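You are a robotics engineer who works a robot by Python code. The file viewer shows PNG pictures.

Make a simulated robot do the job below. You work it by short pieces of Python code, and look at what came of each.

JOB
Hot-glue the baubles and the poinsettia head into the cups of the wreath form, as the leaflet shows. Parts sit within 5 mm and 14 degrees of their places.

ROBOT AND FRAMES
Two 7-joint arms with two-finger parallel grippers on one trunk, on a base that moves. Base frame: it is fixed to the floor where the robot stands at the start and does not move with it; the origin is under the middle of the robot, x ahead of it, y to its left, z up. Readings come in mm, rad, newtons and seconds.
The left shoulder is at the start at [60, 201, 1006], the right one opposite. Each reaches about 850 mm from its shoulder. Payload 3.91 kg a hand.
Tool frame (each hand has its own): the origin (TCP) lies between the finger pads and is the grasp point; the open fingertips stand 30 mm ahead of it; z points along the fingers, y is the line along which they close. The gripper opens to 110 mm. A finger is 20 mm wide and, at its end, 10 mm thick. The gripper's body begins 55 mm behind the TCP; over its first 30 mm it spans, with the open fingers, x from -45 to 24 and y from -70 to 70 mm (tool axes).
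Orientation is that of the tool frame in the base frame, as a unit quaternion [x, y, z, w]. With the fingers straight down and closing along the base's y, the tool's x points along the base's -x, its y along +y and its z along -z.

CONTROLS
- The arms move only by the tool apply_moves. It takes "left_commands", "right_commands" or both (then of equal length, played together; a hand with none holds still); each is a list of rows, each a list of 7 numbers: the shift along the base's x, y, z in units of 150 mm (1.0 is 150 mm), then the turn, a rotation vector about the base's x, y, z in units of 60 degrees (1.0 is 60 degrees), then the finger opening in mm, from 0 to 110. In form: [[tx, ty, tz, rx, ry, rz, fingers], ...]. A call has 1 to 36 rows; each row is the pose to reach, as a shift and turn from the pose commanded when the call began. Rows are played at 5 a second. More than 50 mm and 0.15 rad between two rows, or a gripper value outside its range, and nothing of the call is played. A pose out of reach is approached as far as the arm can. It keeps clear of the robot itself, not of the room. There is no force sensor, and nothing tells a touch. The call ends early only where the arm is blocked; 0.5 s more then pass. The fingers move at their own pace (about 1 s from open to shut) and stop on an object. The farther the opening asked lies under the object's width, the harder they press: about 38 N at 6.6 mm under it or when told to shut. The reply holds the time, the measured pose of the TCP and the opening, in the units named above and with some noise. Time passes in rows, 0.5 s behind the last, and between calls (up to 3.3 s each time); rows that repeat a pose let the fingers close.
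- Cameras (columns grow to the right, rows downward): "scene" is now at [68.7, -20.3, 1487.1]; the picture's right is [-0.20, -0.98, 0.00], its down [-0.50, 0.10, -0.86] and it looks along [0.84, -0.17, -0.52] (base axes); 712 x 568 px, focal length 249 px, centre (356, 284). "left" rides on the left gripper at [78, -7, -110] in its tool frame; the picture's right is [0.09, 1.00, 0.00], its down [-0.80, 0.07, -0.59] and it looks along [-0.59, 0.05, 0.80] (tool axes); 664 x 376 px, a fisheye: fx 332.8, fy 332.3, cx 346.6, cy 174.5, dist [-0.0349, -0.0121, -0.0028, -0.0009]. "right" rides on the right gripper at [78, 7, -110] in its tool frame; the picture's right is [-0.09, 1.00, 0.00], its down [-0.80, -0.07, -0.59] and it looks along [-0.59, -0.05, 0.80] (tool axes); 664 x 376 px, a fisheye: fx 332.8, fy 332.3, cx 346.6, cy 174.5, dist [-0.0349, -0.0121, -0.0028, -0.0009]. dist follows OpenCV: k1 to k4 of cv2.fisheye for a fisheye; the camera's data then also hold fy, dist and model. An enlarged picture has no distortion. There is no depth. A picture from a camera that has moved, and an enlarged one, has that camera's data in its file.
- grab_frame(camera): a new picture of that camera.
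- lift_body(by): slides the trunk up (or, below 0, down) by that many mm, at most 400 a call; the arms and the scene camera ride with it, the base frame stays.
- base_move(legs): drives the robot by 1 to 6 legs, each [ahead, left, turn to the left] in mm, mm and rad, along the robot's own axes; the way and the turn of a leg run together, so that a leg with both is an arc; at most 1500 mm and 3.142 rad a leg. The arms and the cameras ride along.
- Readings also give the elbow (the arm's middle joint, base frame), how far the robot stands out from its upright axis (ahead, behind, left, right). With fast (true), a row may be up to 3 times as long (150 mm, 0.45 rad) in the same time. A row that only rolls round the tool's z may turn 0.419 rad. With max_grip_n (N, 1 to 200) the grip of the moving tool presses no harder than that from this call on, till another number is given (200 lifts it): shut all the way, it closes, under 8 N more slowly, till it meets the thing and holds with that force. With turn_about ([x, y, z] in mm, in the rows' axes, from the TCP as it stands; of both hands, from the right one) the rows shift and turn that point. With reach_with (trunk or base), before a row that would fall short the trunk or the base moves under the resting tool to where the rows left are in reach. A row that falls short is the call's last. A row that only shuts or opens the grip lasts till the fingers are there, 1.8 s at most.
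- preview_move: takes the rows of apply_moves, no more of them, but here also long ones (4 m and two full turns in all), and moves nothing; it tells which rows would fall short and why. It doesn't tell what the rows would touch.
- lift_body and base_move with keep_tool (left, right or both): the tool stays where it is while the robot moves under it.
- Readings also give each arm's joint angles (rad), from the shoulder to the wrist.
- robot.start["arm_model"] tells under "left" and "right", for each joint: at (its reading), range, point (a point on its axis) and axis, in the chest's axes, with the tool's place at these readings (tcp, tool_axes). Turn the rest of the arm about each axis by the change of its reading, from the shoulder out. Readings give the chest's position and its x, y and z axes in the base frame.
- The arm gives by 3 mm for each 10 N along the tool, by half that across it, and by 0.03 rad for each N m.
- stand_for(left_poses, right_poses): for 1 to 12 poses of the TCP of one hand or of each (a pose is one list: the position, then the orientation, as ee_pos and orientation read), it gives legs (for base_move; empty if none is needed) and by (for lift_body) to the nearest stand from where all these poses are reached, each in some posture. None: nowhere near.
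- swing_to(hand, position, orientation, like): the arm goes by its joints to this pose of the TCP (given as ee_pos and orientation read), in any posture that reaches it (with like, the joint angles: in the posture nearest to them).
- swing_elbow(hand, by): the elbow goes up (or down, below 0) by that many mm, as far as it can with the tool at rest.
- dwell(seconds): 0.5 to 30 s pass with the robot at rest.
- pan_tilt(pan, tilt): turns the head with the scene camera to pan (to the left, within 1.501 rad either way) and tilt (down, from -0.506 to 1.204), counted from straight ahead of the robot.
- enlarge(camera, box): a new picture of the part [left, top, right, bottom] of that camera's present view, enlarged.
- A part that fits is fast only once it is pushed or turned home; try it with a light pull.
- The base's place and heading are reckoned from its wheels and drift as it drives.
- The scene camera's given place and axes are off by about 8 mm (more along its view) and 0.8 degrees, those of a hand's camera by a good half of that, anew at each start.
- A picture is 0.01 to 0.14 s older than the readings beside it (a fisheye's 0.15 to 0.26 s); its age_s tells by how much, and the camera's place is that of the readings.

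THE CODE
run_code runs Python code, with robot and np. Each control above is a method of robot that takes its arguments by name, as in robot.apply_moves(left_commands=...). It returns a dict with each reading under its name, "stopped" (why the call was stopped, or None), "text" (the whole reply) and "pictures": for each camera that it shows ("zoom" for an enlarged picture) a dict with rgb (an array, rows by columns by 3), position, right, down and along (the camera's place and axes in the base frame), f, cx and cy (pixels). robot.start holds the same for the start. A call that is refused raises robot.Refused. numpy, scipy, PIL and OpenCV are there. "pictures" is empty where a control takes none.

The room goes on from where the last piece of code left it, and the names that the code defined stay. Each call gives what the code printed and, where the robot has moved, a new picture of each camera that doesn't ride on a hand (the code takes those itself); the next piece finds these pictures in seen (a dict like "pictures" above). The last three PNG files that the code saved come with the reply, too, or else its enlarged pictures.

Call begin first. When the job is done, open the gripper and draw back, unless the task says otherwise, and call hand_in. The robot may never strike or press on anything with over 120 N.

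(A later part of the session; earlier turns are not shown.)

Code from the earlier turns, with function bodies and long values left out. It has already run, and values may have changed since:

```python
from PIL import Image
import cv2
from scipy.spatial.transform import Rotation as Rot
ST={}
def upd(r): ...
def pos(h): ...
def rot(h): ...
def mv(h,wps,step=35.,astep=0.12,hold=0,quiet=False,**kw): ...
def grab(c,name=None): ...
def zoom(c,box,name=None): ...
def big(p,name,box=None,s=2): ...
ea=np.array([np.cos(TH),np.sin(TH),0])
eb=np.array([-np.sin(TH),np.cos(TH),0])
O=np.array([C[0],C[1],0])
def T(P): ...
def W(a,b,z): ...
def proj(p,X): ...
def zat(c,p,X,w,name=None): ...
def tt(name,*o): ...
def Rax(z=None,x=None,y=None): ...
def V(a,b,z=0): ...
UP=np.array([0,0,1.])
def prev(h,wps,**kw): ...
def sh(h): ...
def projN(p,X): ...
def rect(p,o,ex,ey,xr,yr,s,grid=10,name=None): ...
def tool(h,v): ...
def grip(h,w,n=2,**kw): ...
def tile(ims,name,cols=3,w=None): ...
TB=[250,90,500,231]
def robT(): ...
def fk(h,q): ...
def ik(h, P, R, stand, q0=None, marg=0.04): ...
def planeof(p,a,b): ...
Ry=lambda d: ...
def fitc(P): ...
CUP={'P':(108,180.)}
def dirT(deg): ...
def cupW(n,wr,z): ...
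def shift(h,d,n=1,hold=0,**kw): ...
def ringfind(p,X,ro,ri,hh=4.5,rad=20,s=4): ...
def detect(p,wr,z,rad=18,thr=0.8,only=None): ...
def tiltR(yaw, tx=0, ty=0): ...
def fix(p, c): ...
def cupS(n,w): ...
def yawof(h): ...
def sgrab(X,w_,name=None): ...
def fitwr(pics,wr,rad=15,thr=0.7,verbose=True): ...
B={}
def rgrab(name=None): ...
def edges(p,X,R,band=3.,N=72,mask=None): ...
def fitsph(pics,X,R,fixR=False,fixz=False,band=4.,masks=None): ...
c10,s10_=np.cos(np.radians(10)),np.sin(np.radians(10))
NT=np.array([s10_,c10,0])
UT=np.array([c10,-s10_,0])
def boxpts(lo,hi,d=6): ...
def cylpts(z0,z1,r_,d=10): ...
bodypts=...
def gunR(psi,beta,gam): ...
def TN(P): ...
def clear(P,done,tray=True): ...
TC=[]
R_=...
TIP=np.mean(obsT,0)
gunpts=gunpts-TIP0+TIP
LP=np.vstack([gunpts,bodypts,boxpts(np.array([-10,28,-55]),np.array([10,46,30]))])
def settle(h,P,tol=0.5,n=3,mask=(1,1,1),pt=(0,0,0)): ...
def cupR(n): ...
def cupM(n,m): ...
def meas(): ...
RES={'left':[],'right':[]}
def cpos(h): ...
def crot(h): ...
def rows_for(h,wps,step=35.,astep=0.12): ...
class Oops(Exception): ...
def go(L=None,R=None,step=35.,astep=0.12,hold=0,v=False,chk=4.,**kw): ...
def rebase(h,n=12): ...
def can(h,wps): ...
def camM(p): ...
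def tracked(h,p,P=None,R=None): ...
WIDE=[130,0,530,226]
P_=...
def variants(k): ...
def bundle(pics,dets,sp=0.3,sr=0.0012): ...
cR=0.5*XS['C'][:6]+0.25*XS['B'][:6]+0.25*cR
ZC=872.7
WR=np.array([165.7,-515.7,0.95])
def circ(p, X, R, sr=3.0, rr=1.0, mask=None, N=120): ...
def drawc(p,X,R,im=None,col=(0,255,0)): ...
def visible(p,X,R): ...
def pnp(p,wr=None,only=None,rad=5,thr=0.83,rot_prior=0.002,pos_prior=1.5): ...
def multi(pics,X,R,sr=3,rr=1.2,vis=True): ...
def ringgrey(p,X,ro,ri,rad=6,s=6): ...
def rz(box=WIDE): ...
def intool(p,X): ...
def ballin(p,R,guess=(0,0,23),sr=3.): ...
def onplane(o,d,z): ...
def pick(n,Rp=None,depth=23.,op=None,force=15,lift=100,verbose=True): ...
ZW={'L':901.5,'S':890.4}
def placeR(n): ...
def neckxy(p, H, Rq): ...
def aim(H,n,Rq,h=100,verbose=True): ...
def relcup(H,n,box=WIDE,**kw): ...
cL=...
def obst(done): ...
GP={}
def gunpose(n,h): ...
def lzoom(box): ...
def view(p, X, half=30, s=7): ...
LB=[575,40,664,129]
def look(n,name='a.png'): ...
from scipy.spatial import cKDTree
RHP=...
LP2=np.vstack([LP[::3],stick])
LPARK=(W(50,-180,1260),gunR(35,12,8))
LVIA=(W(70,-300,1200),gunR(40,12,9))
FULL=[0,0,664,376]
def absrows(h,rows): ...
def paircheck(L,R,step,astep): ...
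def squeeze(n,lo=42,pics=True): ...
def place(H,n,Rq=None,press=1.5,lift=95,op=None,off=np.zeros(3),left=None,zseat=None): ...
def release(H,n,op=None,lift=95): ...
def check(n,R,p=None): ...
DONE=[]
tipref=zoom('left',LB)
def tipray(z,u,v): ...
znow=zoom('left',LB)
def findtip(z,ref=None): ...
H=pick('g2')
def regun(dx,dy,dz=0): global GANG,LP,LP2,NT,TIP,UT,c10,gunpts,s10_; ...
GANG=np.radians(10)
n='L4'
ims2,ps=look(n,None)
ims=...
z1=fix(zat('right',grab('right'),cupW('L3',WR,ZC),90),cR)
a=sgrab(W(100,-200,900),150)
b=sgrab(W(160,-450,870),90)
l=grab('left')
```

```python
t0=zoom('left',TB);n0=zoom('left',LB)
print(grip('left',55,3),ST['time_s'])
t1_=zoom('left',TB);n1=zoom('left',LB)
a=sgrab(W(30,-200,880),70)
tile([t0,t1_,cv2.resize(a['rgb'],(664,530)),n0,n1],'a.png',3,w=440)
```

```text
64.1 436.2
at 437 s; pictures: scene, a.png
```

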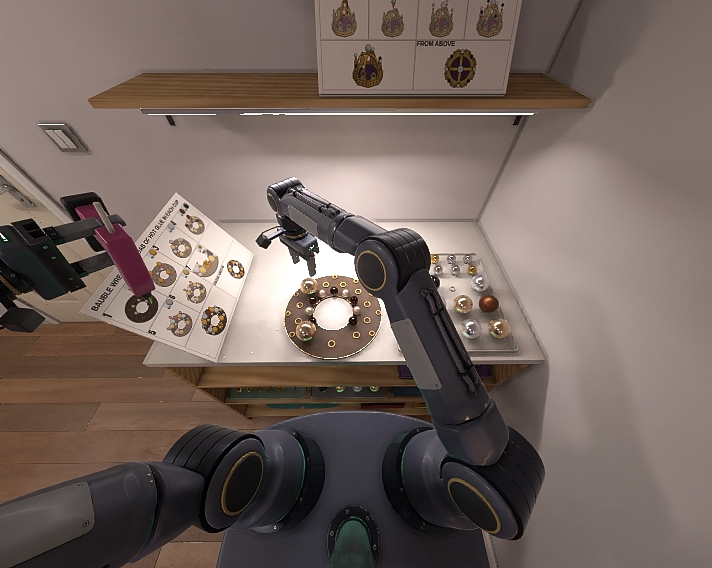

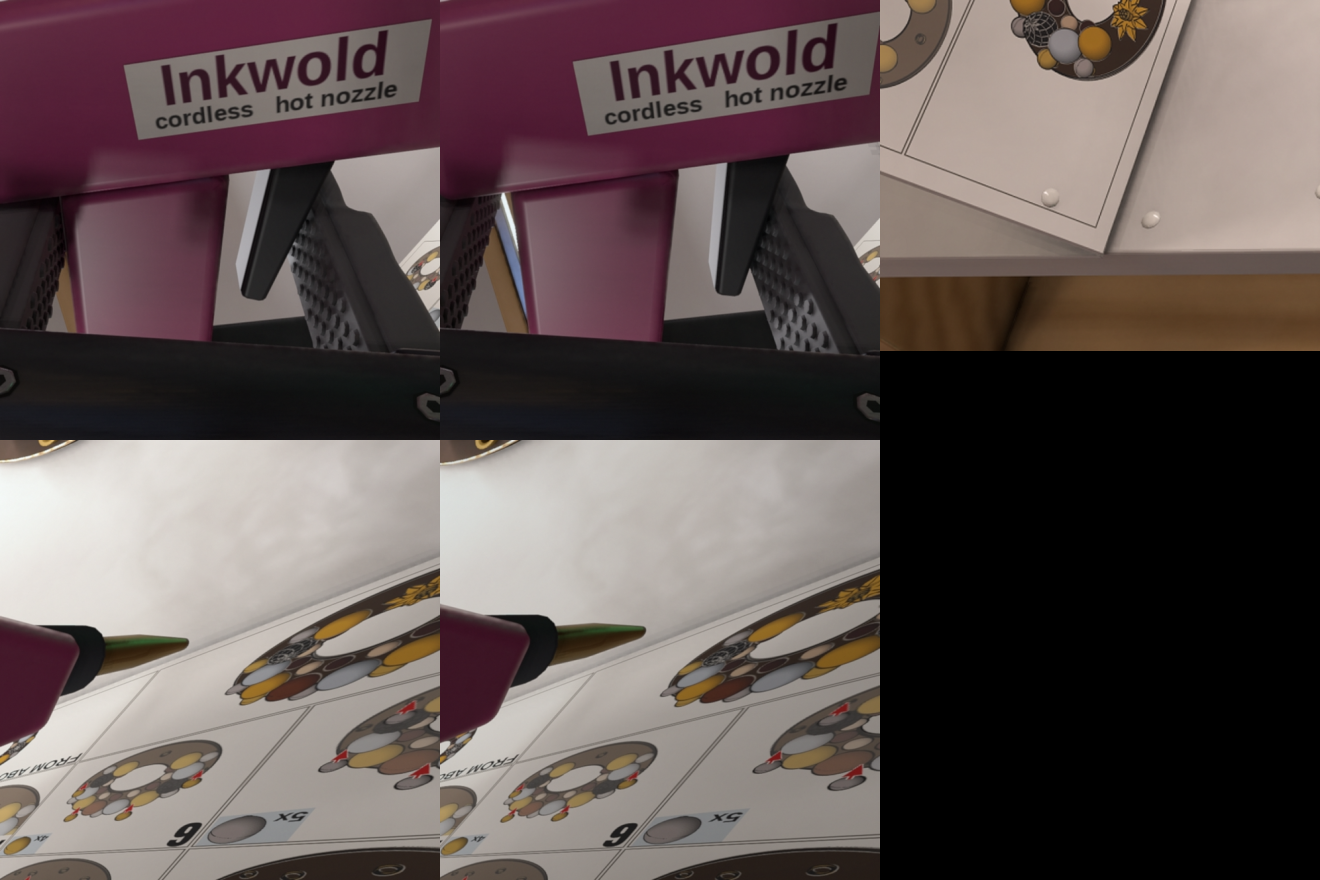

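```python
l=grab('left');print(ST['time_s'],ST['left_grip_width'])
upd(robot.dwell(seconds=0.5));print(ST['time_s'],ST['left_grip_width'])
t2=zoom('left',TB);n2=zoom('left',LB);l=grab('left')
tile([t2,n2,l],'a.png',3,w=440)
```

```text
436.2 64.1
437.1 57.1
at 437 s; pictures: scene, a.png
```

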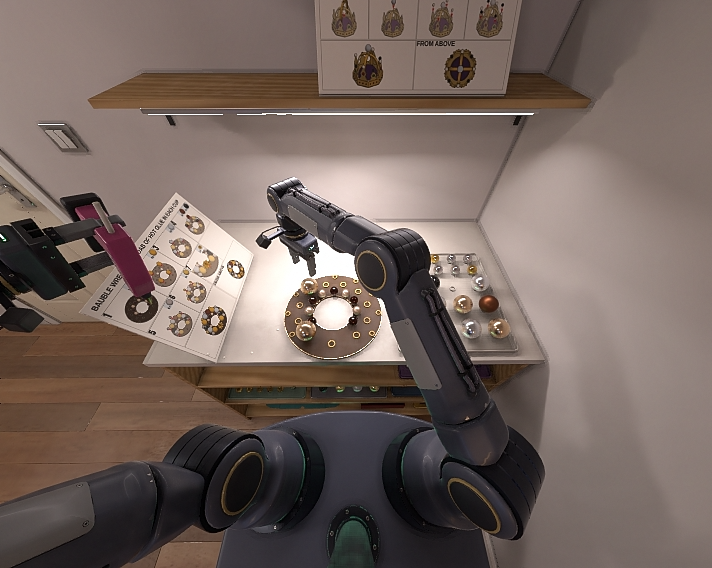

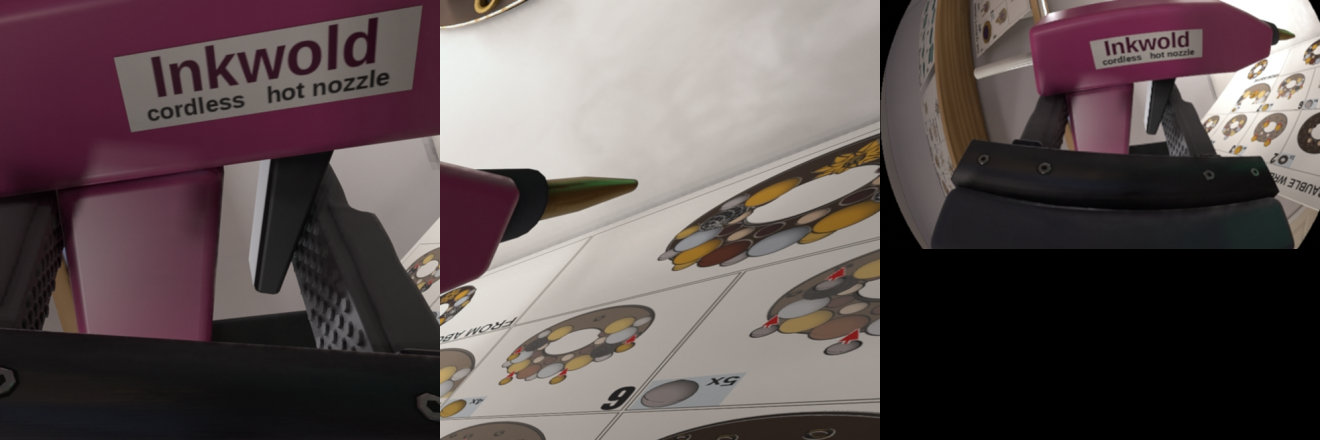

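```python
def tug(n,R,lift=3.,Rq=None,depth=22.,after=None):
    Rq=placeR(n) if Rq is None else Rq; G=cupW(n,WR,ZW[n[0]]+0.5)-Rq.apply([0,0,depth])
    go(R=[(G+UP*95,Rq,2*R+10),(G+UP*30,Rq,None,25),(G,Rq,None,10)],hold=2)
    for it in range(2):
        b,sc=ballin(rz(),R,(0,0,depth),sr=3)
        if abs(b[1])<0.35: break
        G=G+Rq.apply([0,b[1],0]);go(R=[(G,Rq)],hold=1)
    grip('right',0,1,max_grip_n=12)
    p0=zoom('right',WIDE)
    go(R=[(G+UP*lift,Rq,None,1.)],hold=1,chk=8); p1=zoom('right',WIDE);lag=RES['right'][-1][2]
    go(R=[(G,Rq,None,1.)],hold=1,chk=8)
    if after: after()
    grip('right',2*R+8,2)
    go(R=[(G+UP*15,Rq,None,8),(G+UP*95,Rq,None,30)],hold=1)
    return p0,p1,lag
def test():
    for c in (45,47,45.5):
        t=ST['time_s'];print(c,grip('right',c,1),round(ST['time_s']-t,1),end=' ; ');upd(robot.dwell(seconds=0.5));print(ST['right_grip_width'])
p0,p1,lag=tug('L1',27.6,4.,after=test);print('lag',lag)
d=np.abs(p0['rgb'].astype(int)-p1['rgb'].astype(int)).clip(0,80).astype(np.uint8)*3
tile([p0,p1,d],'a.png',3,w=440)
```

```text
45 54.5 0.4 ; 54.5
47 54.5 0.4 ; 54.5
45.5 54.5 0.4 ; 54.5
lag -1.5
at 450 s; pictures: scene, a.png
```

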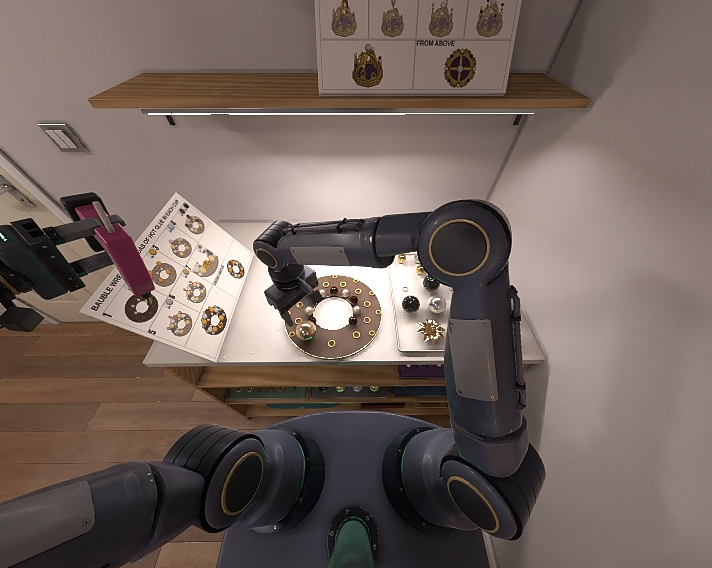

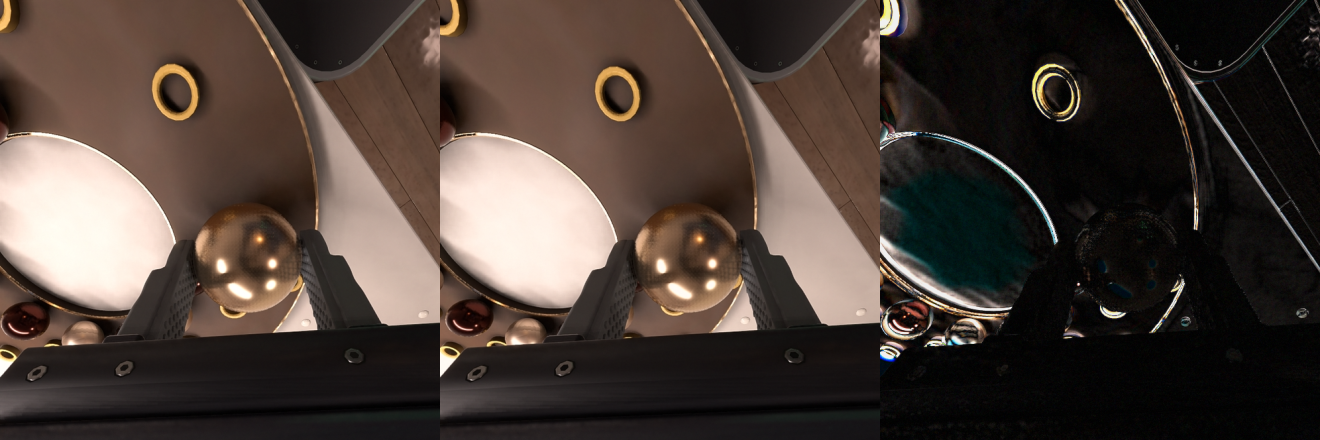

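```python
def lifts(p0,p1,n,pts,Rq=None,depth=22.):
    # how far each named point sank relative to the hand between the two pictures
    Rq=placeR(n) if Rq is None else Rq; G=cupW(n,WR,ZW[n[0]]+0.5)-Rq.apply([0,0,depth])
    a=fix(tracked('right',p0,G,Rq),cR);b=fix(tracked('right',p1,G,Rq),cR);out={}
    for nm,X in pts.items():
        A_=rect(a,X,-eb,ea,(-13,13),(-13,13),4,grid=0).astype(np.float32)
        ds=np.arange(-2,6,0.1);sc=[np.mean((A_-rect(b,X-UP*d,-eb,ea,(-13,13),(-13,13),4,grid=0).astype(np.float32))**2) for d in ds]
        out[nm]=round(float(ds[np.argmin(sc)]),1)
    return out
C0=W(WR[0],WR[1],0)
print(lifts(p0,p1,'L1',{'P':cupW('P',WR,ZC),'L10':cupW('L10',WR,ZC),'edge150':C0+dirT(152)*150+UP*867,'edge165':C0+dirT(168)*150+UP*867,'hole':C0+dirT(170)*60+UP*867,'holefar':C0+dirT(20)*60+UP*867,'table edge':W(6,-390,860),'drop':W(100,-342,861)}))
```

```text
{'P': 4.1, 'L10': 4.6, 'edge150': 4.3, 'edge165': 5.9, 'hole': 3.4, 'holefar': 3.5, 'table edge': 5.9, 'drop': 0.0}
at 450 s; pictures: none, as the robot has not moved
```

```python
go(R=[(cpos('right')+UP*20,tiltR(185))])
p0,p1,lag=tug('L4',27.6,5.5);print('lag',lag,ST['time_s'])
print(lifts(p0,p1,'L4',{k:cupW(k,WR,ZC) for k in ('L2','L3','S3','S2','S5','L6')}|{'hole':C0+dirT(80)*60+UP*867,'holefar':C0+dirT(200)*60+UP*867}))
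d=np.abs(p0['rgb'].astype(int)-p1['rgb'].astype(int)).clip(0,80).astype(np.uint8)*3
tile([p0,p1,d],'a.png',3,w=440)
```

```text
lag 0.5 463.9
{'L2': 5.9, 'L3': 5.5, 'S3': 2.3, 'S2': 4.4, 'S5': 2.3, 'L6': -2.0, 'hole': 5.9, 'holefar': 0.0}
at 464 s; pictures: scene, a.png
```

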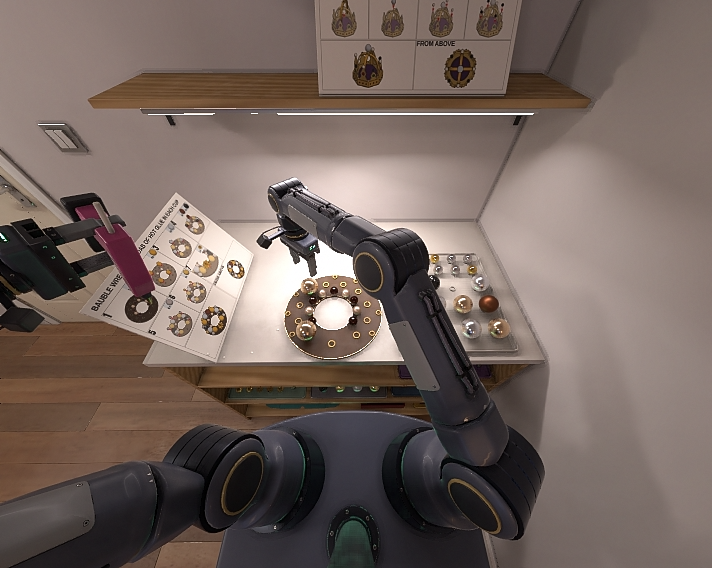

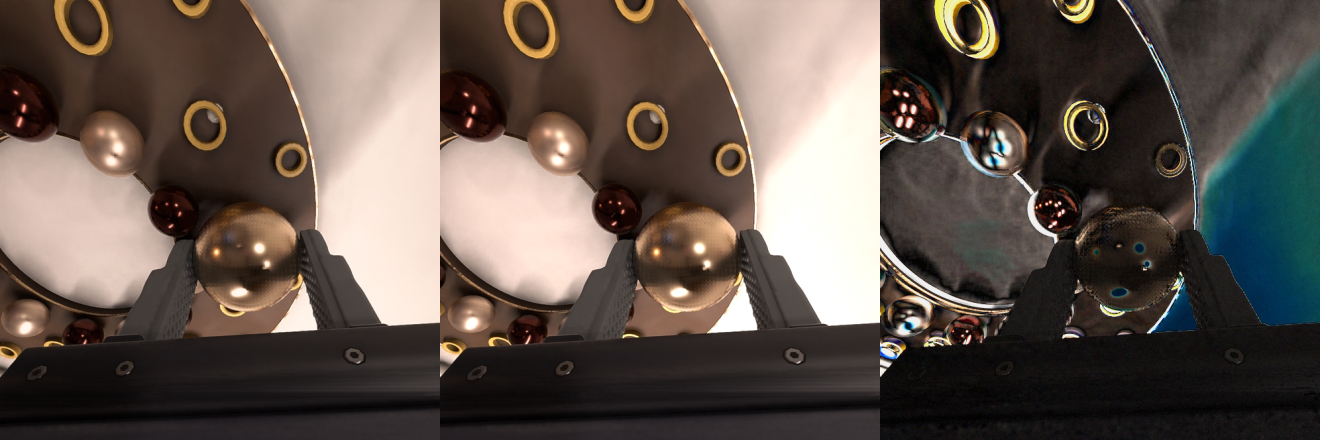

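```python
n='L4';Rq=placeR(n)
B['tmp']=[cupW(n,WR,902.),27.6]
Hs=pick('tmp',Rp=Rq,depth=22.,op=66,lift=105);del B['tmp']
X=cupW(n,WR,ZC)
z1=fix(zat('right',grab('right'),X,50),cR);z2=fix(zat('right',grab('right'),cupW('L3',WR,ZC),120),cR)
tile([view(z1,X,15,14),view(z2,cupW('L3',WR,ZC),15,14),cv2.resize(Hs['p']['rgb'],(420,420))],'a.png',3);print(ST['time_s'])
```

```text
tmp hover [ 241.6 -434.9  902. ] moved [ 1.6 -0.1] R 26.45 score 0.77
  at grasp [ 2.02 -1.81 21.85] [ 1.94 -1.82 22.  ] 0.73
  at grasp [ 1.63 -1.56 22.52] [ 1.91 -1.52 22.  ] 0.73
  at grasp [ 0.13  0.41 21.51] [-0.15  0.39 22.  ] 0.71
  closed 54.7 [-1.78 -0.01 21.57] lifted [-1.92  0.03 21.79] 0.78
471.0
at 471 s; pictures: scene, a.png
```

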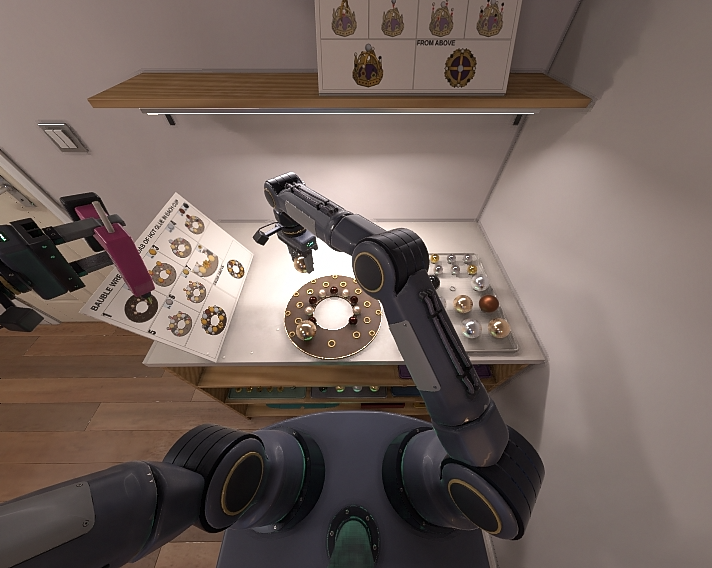

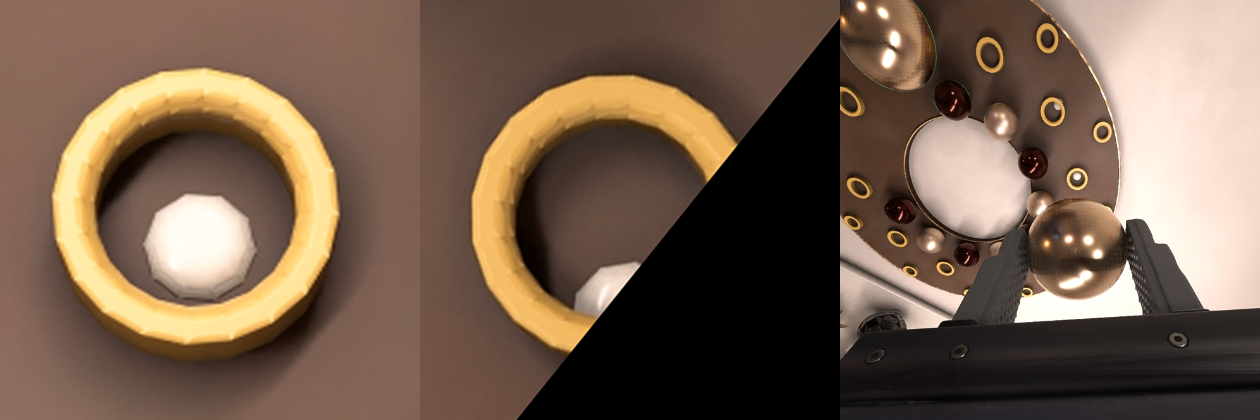

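```python
DONE.remove('L4')
ims=place(Hs,'L4');upd(robot.dwell(seconds=3));im=release(Hs,'L4')
go(R=[(W(90,-345,1000),tiltR(180))],hold=2)
Xd=W(100,-342,861)
seq=[]
for i in range(6):
    z=fix(zat('right',grab('right'),Xd,50),cR);v_=view(z,Xd,15,7);cv2.putText(v_,str(ST['time_s']),(5,15),0,0.5,(0,0,255),1);seq.append(v_)
    if i<5: upd(robot.dwell(seconds=10 if i<2 else 30))
tile(seq,'a.png',6)
```

```text
hover corr [-2.   0.5] own cup 5 cup off model [-0.9  1.3]
  low [ -2.6   0.4 883.9] 8
  seated t 474.6 lag 2.5 centre z 902.4 [ 0.4 -0.2] 8 slip [ 0.1  0.  -0.2]
  released, moved [ 0.7  0.7 -1.1]
  check L4 off [ 2.4 -0.6 -3.2] on plane [1.6 0.2] cups 7 score 0.78
at 593 s; pictures: scene, a.png
```

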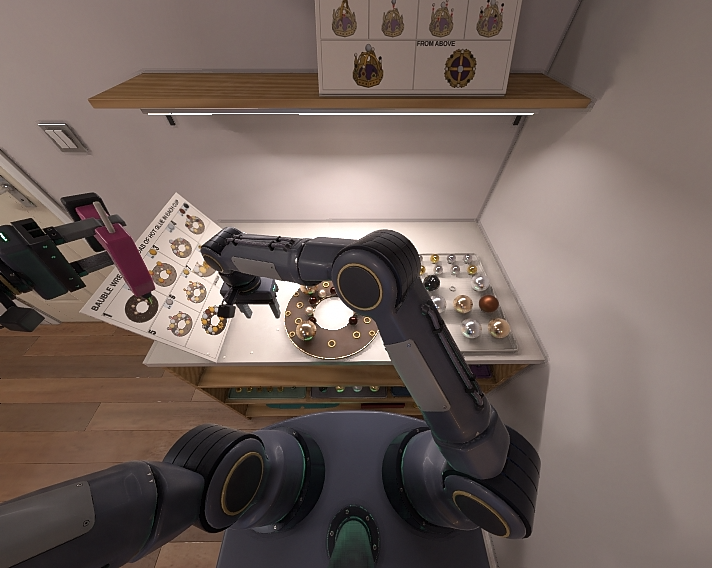

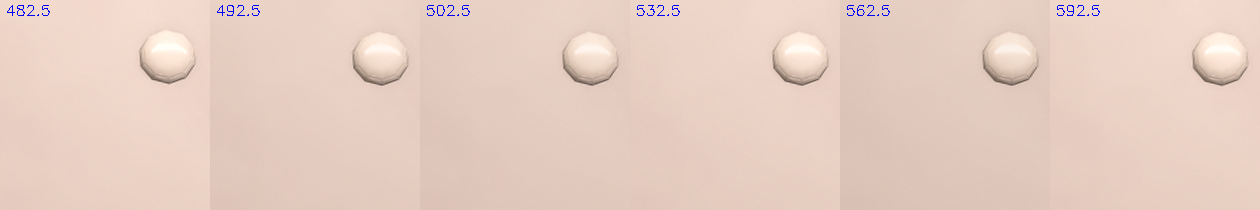

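```python
def tug(n,R,lift=5.,Rq=None,depth=22.,force=12,zc=None,name='a.png'):
    Rq=placeR(n) if Rq is None else Rq; G=cupW(n,WR,(zc or ZW[n[0]])+0.5)-Rq.apply([0,0,depth])
    go(R=[(G+UP*95,Rq,2*R+10),(G+UP*30,Rq,None,25),(G,Rq,None,10)],hold=2)
    p=rz(FULL);q,k_=pnp(p,only=[c_ for c_ in CUP if c_ not in DONE]);e=p['position']-q['position']
    ey=Rq.inv().apply(cupW(n,WR,G[2])+e-p['P'])[1]
    if k_>=2 and abs(ey)>0.4: G=G+Rq.apply([0,ey,0]);go(R=[(G,Rq)],hold=1)
    grip('right',0,1,max_grip_n=force)
    box=[275,265,395,361]
    p0=zoom('right',WIDE);s0=zoom('scene',box)
    go(R=[(G+UP*lift,Rq,None,1.5)],hold=1,chk=9); p1=zoom('right',WIDE);s1_=zoom('scene',box);lag=RES['right'][-1][2]
    go(R=[(G,Rq,None,1.5)],hold=1,chk=9)
    grip('right',2*R+8,2)
    go(R=[(G+UP*15,Rq,None,8),(G+UP*95,Rq,None,30)],hold=1)
    df=lambda a,b:np.abs(a['rgb'].astype(int)-b['rgb'].astype(int)).clip(0,80).astype(np.uint8)*3
    if name: tile([p0,p1,df(p0,p1),s0,s1_,df(s0,s1_)],name,3,w=440)
    print(n,'tug lag',round(lag,1),'t',ST['time_s'])
    return p0,p1,s0,s1_
o_=tug('L1',27.6)
```

```text
L1 tug lag -1.8 t 602.7
at 603 s; pictures: scene, a.png
```

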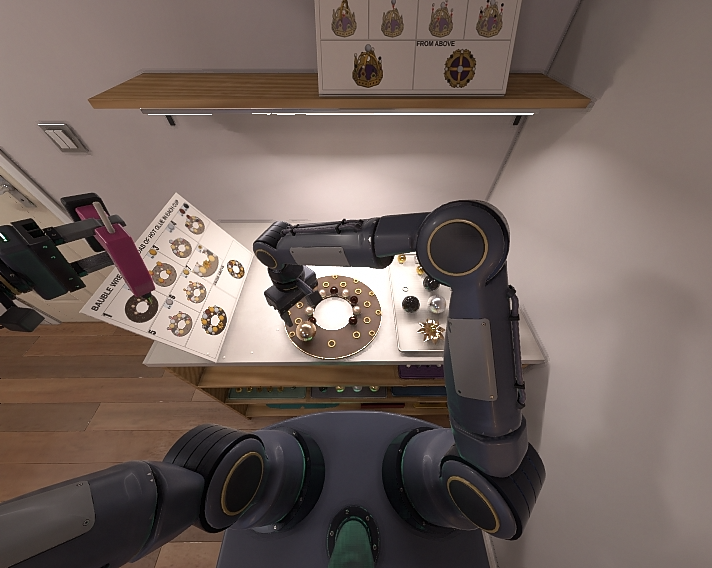

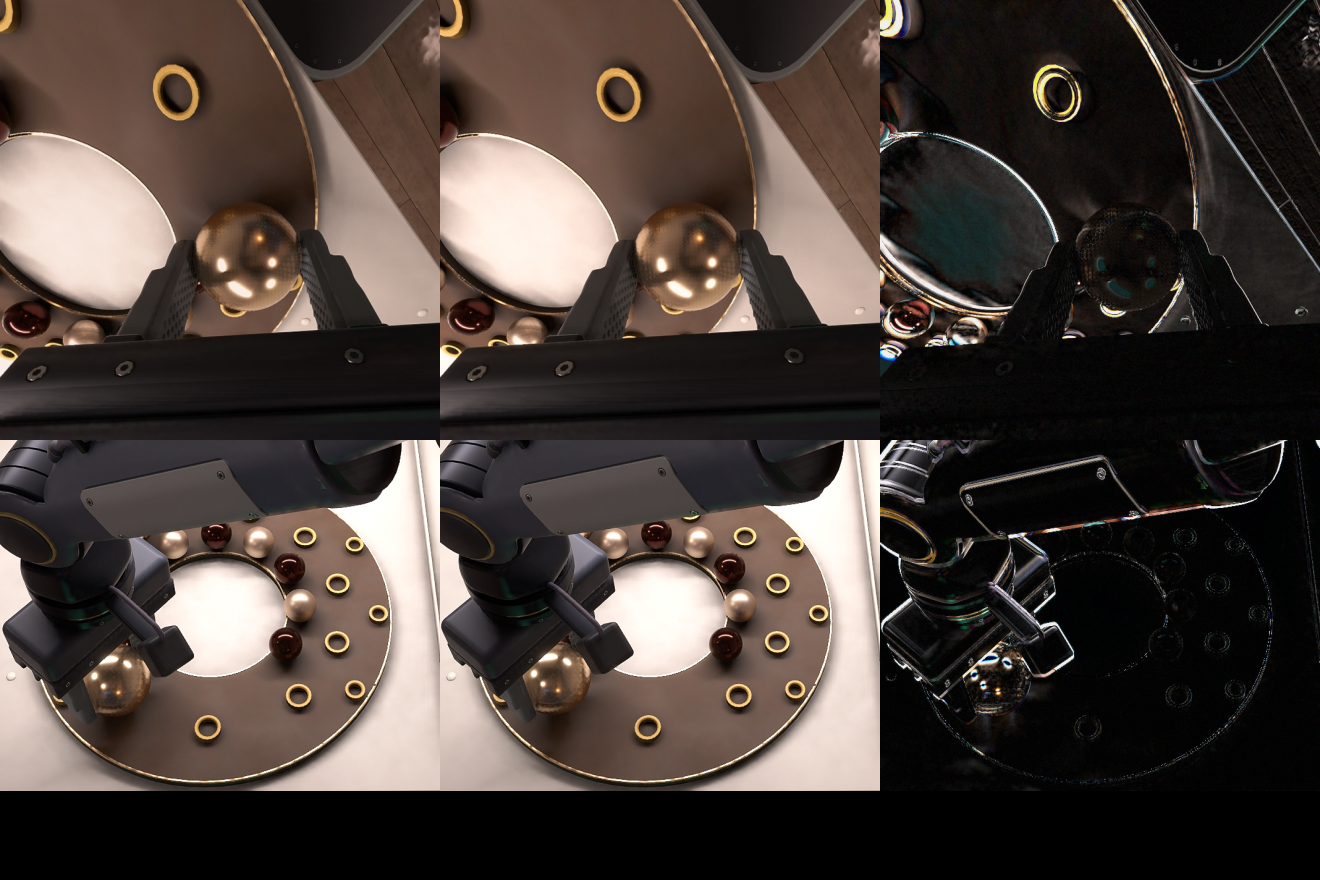

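```python
go(R=[(cpos('right')+UP*20,tiltR(185))])
o_=tug('L4',27.6)
```

```text
L4 tug lag 0.0 t 614.7
at 615 s; pictures: scene, a.png
```

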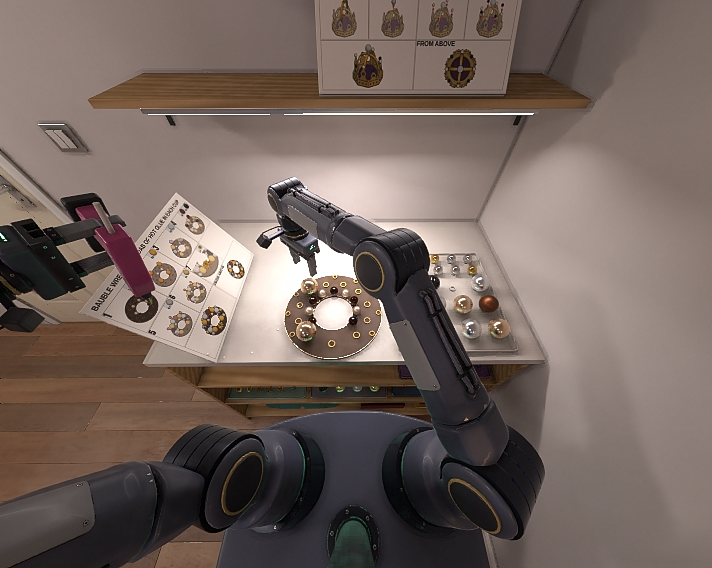

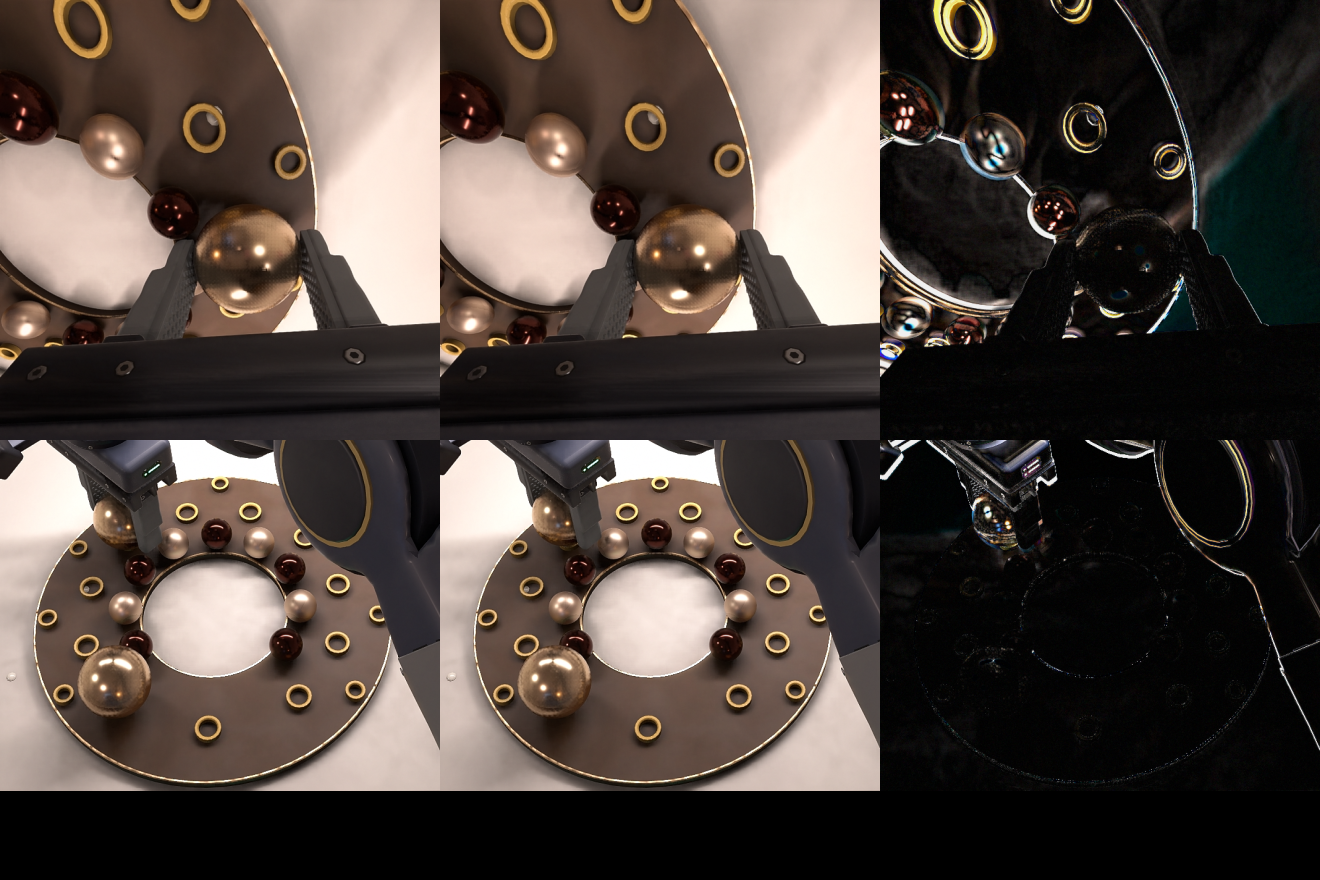

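```python
def labelimg(p):
    q=fix(tracked('left',p,np.zeros(3),Rot.identity()),cL)
    im=rect(q,np.array([0,0,-9.5]),np.array([0,1.,0]),np.array([1.,0,0]),(-25,65),(25,70),4,grid=0)
    g=im.astype(np.float32)[...,1]; return g,im
LREF=labelimg(TC[0][4]);TIPREF=np.array([58.9,114.4,6.2]);WARP=np.eye(2,3,dtype=np.float32)
def guntrack(apply=True):
    global WARP
    g,im=labelimg(grab('left'));w_=WARP.copy()
    mask=np.ones(g.shape,np.uint8)
    m0=(LREF[1][...,0].astype(int)-LREF[1][...,1]>25)|(LREF[0]>90);
    ys,xs=np.where(cv2.erode((LREF[0]>90).astype(np.uint8),np.ones((3,3)))[15:-15]>0);ys+=15
    for sg in (4,1.):
        a=cv2.GaussianBlur(LREF[0],(0,0),sg);b=cv2.GaussianBlur(g,(0,0),sg)
        y0,y1,x0,x1=LBOX
        w2=w_.copy();w2[:,2]+=w_[:,:2]@np.array([x0,y0],np.float32)
        cc,w2=cv2.findTransformECC(a[y0:y1,x0:x1],b,w2,cv2.MOTION_EUCLIDEAN,(3,100,1e-6),None,1)
        w_=w2.copy();w_[:,2]-=w2[:,:2]@np.array([x0,y0],np.float32)
    WARP=w_
    u,v=(TIPREF[1]+25)*4,(70-TIPREF[0])*4;u2,v2=w_@np.array([u,v,1]);new=np.array([70-v2/4,u2/4-25,TIPREF[2]])
    ang=-np.degrees(np.arctan2(w_[1,0],w_[0,0]))
    print('  gun tip',new.round(1),'turn',round(ang,1),'cc',round(cc,3),'was',TIP.round(1))
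    return new,ang,cc,im
Image.fromarray(np.vstack([LREF[1],labelimg(grab('left'))[1]])).save('a.png')
print(tipray(zoom('left',LB),197.5*1.509,184*1.509)-tipray(tipref,166*1.509,238*1.509)+TIPREF)
go(R=[(cpos('right')+UP*20,tiltR(170))])
H=pick('g3');tile(H['ims'],'b.png',3,w=400)
```

```text
[ 69.97823677 112.34762997   6.2       ]
g3 hover [ 175.8 -913.6  897.6] moved [0.2 0.3] R 27.55 score 0.75
  at grasp [-0.32 -1.68 22.71] [-0.48 -1.7  23.  ] 0.74
  at grasp [ 0.58 -0.7  22.69] [ 0.41 -0.72 23.  ] 0.76
  at grasp [ 0.43  0.29 21.49] [-0.42  0.21 23.  ] 0.75
  closed 54.6 [ 0.37 -0.01 21.44] lifted [ 0.28  0.03 21.39] 0.78
at 626 s; pictures: scene, a.png, b.png
```

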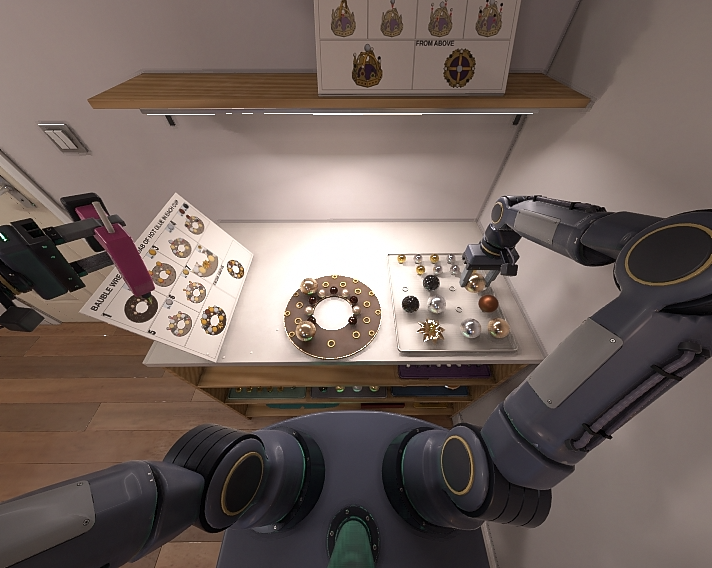

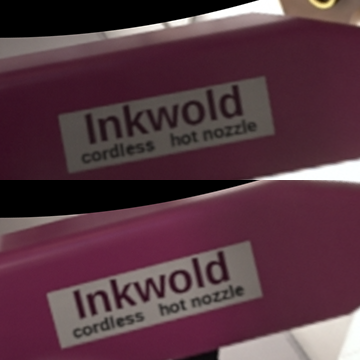

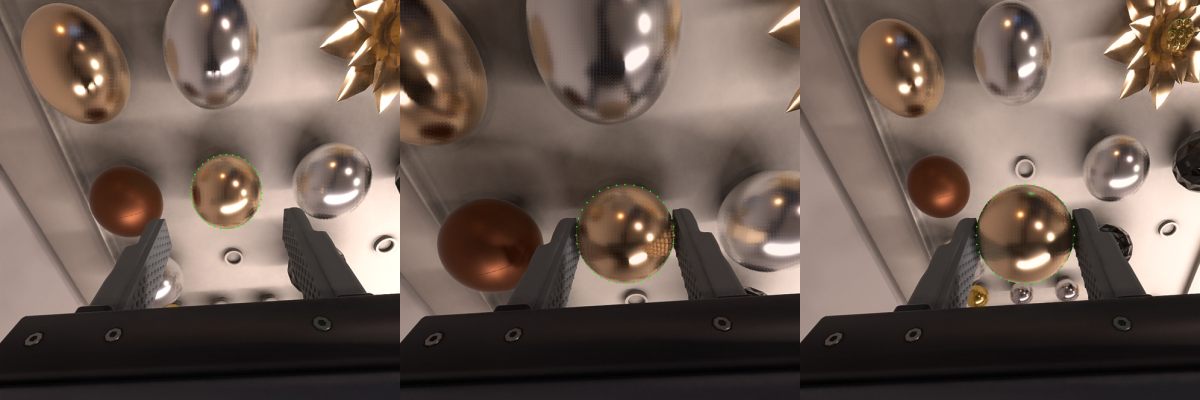

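```python
LBOX=(68,176,52,282)
t=np.radians(-4.2);M=np.array([[np.cos(t),-np.sin(t)],[np.sin(t),np.cos(t)]]);WARP=np.c_[M,np.array([47,114])-M@np.array([59,115])].astype(np.float32)
new,ang,cc,_=guntrack()
regun(70-TIP[0],112.3-TIP[1])
def empties(n): return [c_ for c_ in CUP if c_ not in DONE and c_!=n]
def approach(G,Rq,zc=70): return [(G+UP*zc,Rq,None,48),(G+UP*22,Rq,None,48),(G+UP*9,Rq,None,15)]
def rehearse(H,n,Rq=None,side=175,zc=70,dirn=None):
    Rq=placeR(n) if Rq is None else Rq; G=cupW(n,WR,ZW[n[0]])-Rq.apply(H['b'])
    gp_=gunpose(n,0);gpts=gp_[0]+gp_[1].apply(LP2)
    for side in range(130,330,10):
        SB=G+(-eb if dirn is None else dirn)*side+UP*zc;c=cKDTree(SB+Rq.apply(RHP)).query(gpts)[0].min()
        if c>25: break
    go(R=[(SB+UP*20,Rq),(SB,Rq)],hold=1)
    # direct look at the cup from above first
    go(R=[(G+UP*125,Rq,None,45),(G+UP*92,Rq,None,17)],hold=1)
    p=rz();d=detect(p,WR,ZC,rad=5,thr=0.72);e0=(d[n][2]-neckxy(p,H,Rq))*[1,1,0] if n in d else None
    if e0 is not None: G=G+e0
    go(R=[(SB,Rq)],hold=1,step=48)
    go(R=approach(G,Rq,zc),hold=1)
    e,k_,p,q=relcup(H,n,FULL,only=empties(n))
    print('  rehearsal: side',side,'hover corr',None if e0 is None else T(O+e0)[:2].round(1),'low',e.round(1),k_)
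    if k_>=2 and np.hypot(e[0],e[1])<3: G=G-V(e[0],e[1])
    go(R=[(G+UP*25,Rq,None,16),(G+UP*zc,Rq),(SB,Rq)],step=45)
    H.update(Gs=G,Rq=Rq,SB=SB,zc_=zc)
n='L10'
rehearse(H,n)
go(L=[LVIA,gunpose(n,85)],step=45);go(L=[gunpose(n,25)+(None,20),gunpose(n,1)+(None,6)],hold=2,v=True)
ims,ps=look(n)
```

```text
gun tip [ 67.9 109.8   6.2] turn 3.9 cc 0.952 was [ 67.1 112.6   6.2]
  rehearsal: side 130 hover corr [-0.4 -0.5] low [ -0.1   2.6 881.1] 3
left t 640.5 T [ 110.8 -590.7 1004.5] grip 57.1 elbowT [ -57. -431. 1355.] j [-0.651, 0.759, -0.443, 2.442, -0.483, -1.262, 1.157]
at 641 s; pictures: scene, a.png
```

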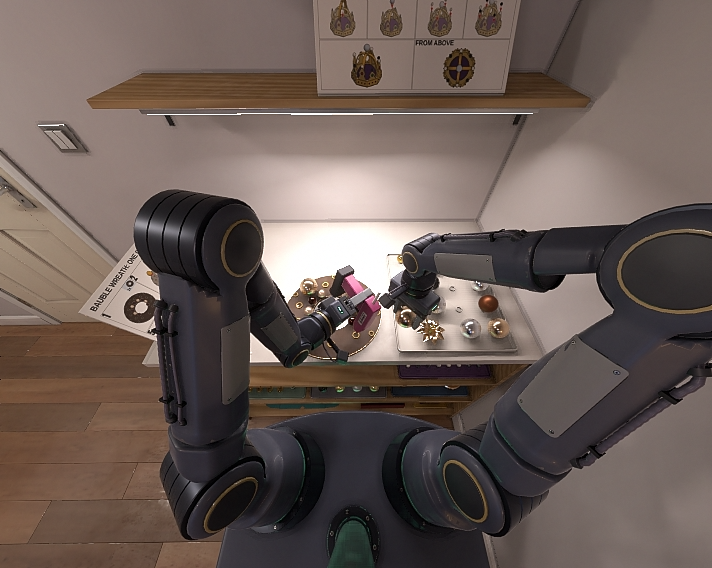

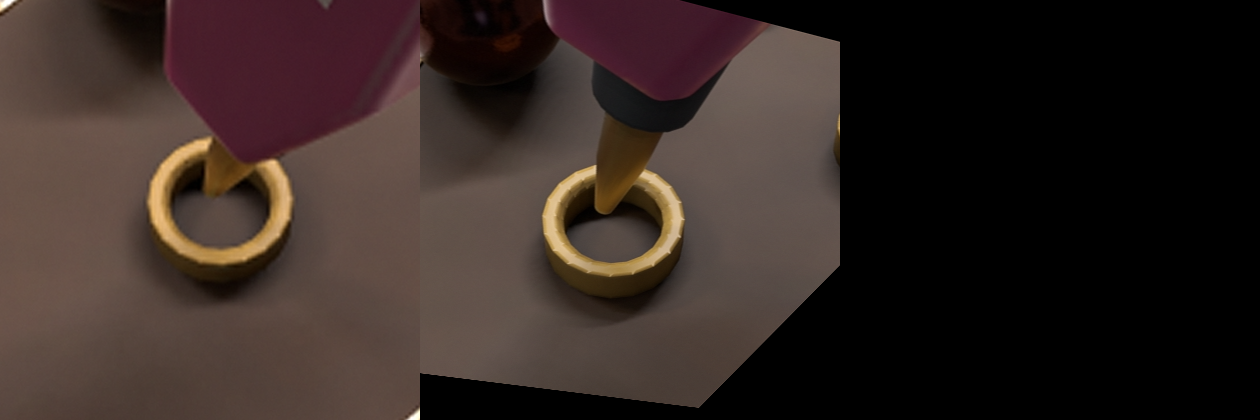

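```python
regun(-0.8,-2.5)
GOFF=V(0,-1.0,0)
def gunpose(n,h):
    R=gunR(*GP[n]); return cupW(n,WR,ZC+h)+GOFF-R.apply(TIP),R
def pull(n):
    w1=grip('left',40,1,max_grip_n=200);t1=ST['time_s']
    im=lzoom(LB)
    if w1>54.4: w1=grip('left',40,1)
    c=round(w1+3.35,1); w2=grip('left',c,1)
    for i in range(3):
        if w2>=c-0.3: break
        upd(robot.dwell(seconds=0.5));w2=ST['left_grip_width']
    print('  pull: squeezed',w1,'t',t1,'asked',c,'now',w2,'t',ST['time_s'])
    if not(c-0.3<=w2<60.5): raise Oops('trigger/grip state')
    return view(im,cupW(n,WR,ZC))
def seat(H,n,press=5.,left=None):
    G,Rq,R=H['Gs'],H['Rq'],H['R']
    Lw=left or [gunpose(n,25)+(None,25),gunpose(n,70)+(None,45),LVIA,LPARK]
    for dl in range(0,14):
        R_=[(None,None)]*dl+approach(G,Rq,H['zc_']);c=paircheck(Lw,R_,48,0.14)
        if c>20: break
    assert c>20
    go(L=Lw,R=R_,step=48,astep=0.14,hold=0,chk=5)
    e,k_,p,q=relcup(H,n,FULL,only=empties(n))
    print('  low',e.round(1),k_,'delay',dl,'t',ST['time_s'])
    if k_>=2 and 0.6<np.hypot(e[0],e[1])<3: G=G-V(e[0],e[1])*0.7
    go(R=[(G+UP*6.5,Rq),(G,Rq,None,3.3),(G-UP*press,Rq,None,2.5)],hold=0,chk=press+8)
    ts=ST['time_s'];lag=RES['right'][-1][2]
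    e,k_,p,q=relcup(H,n,FULL,only=empties(n));b,sc=ballin(rz(),R,H['b'],sr=3)
    print('  seated t',ts,'lag',round(lag,1),'centre z',round(e[2]+R+4,1),e[:2].round(1),k_,'slip',(b-H['b']).round(1))
    H.update(Gs=G,lag=lag,zc=e[2]+R+4,slip=b-H['b'])
go(L=[gunpose(n,-0.5)],hold=1)
ims,ps=look(n,None);ims=ims[:2]
ims.append(pull(n));ims.append(view(lzoom(LB),cupW(n,WR,ZC)))
seat(H,n)
upd(robot.dwell(seconds=15))
ims.append(cv2.resize(release(H,n),(420,420)))
guntrack();sh('left')
ims.append(cv2.resize(sgrab(W(130,-430,870),190)['rgb'],(526,420)))
tile(ims,'a.png',3)
```

```text
pull: squeezed 52.7 t 642.9 asked 56.1 now 56.4 t 643.9
Traceback (most recent call last):
  File "code93", line 36, in <module>
    seat(H,n)
    ~~~~^^^^^
  File "code93", line 23, in seat
    assert c>20
           ^^^^
AssertionError
at 644 s; pictures: scene, 798_zoom.png, 800_zoom.png, 802_zoom.png
```

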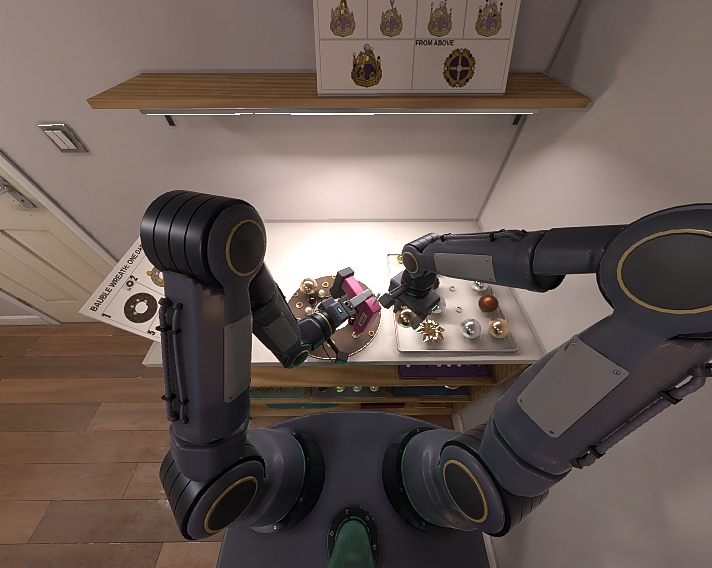

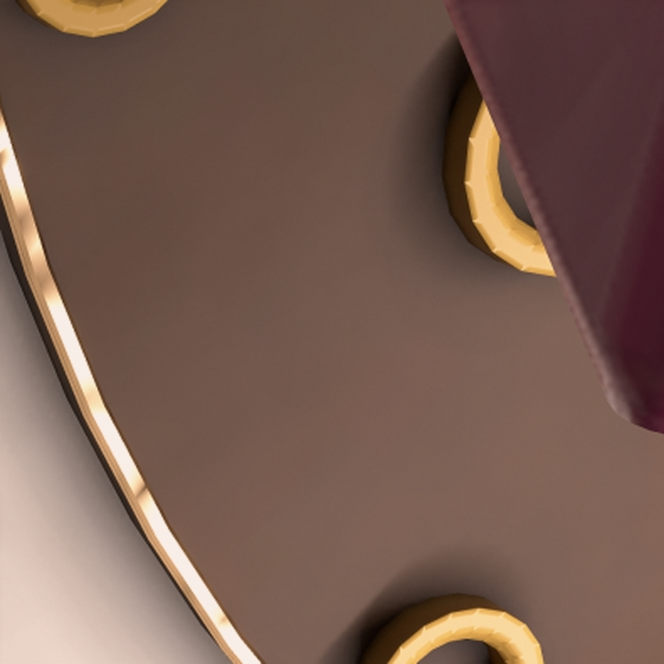

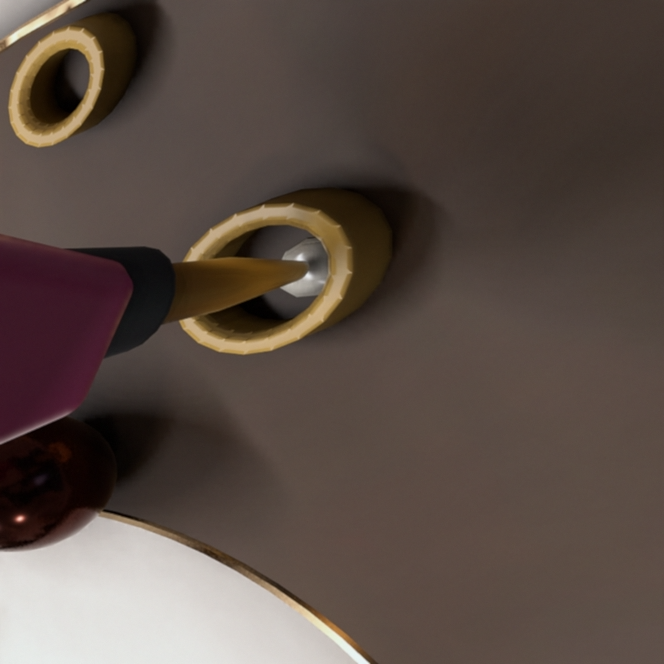

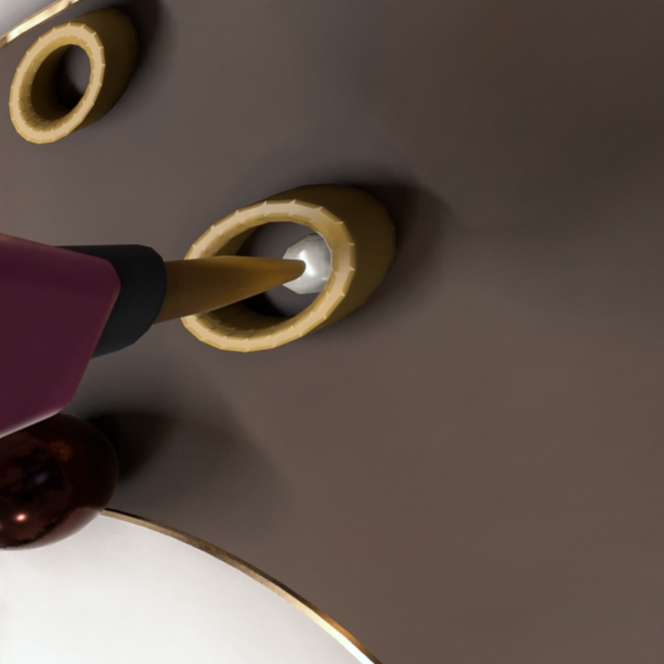

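```python
upd(robot.dwell(seconds=0.5));print(ST['time_s'],ST['left_grip_width'])
assert ST['left_grip_width']>56.7,'trigger'
P_,R_=gunpose(n,0)
Lw=[(P_+UP*14,R_,None,14),(P_+UP*45+eb*30,R_,None,48),(P_+UP*100+eb*140,R_,None,48),LVIA,LPARK]
print([round(clear(a+b.apply(LP),['L1','L4'],False)[0]) for a,b in absrows('left',rows_for('left',Lw,48,0.14)[0])[:5]])
seat(H,n,left=Lw)
upd(robot.dwell(seconds=15))
ims.append(cv2.resize(release(H,n),(420,420)))
guntrack();sh('left')
ims.append(cv2.resize(sgrab(W(130,-430,870),190)['rgb'],(526,420)))
tile(ims,'a.png',3)
```

```text
644.4 56.4
Traceback (most recent call last):
  File "code94", line 3, in <module>
    assert ST['left_grip_width']>56.7,'trigger'
           ^^^^^^^^^^^^^^^^^^^^^^^^^^
AssertionError: trigger
at 644 s; pictures: scene
```

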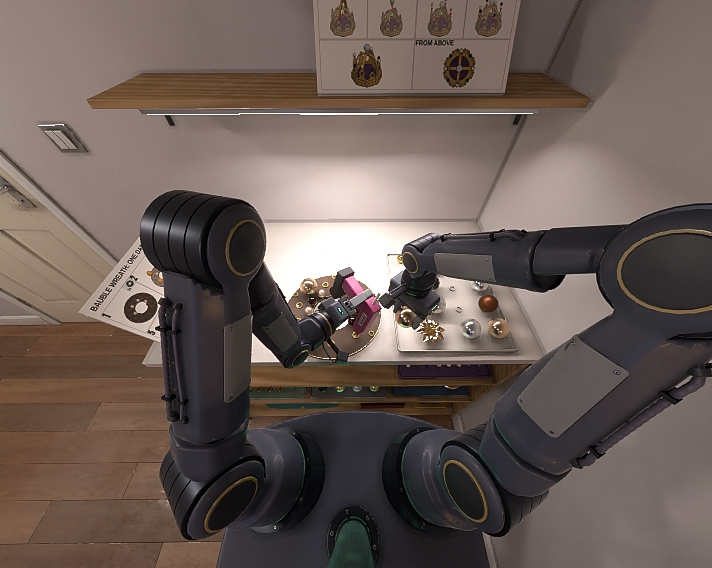

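```python
t3=zoom('left',TB)
tile([t0['rgb'][200:520,250:600],t2['rgb'][200:520,250:600],t3['rgb'][200:520,250:600]],'a.png',3)
```

```text
at 644 s; pictures: a.png
```

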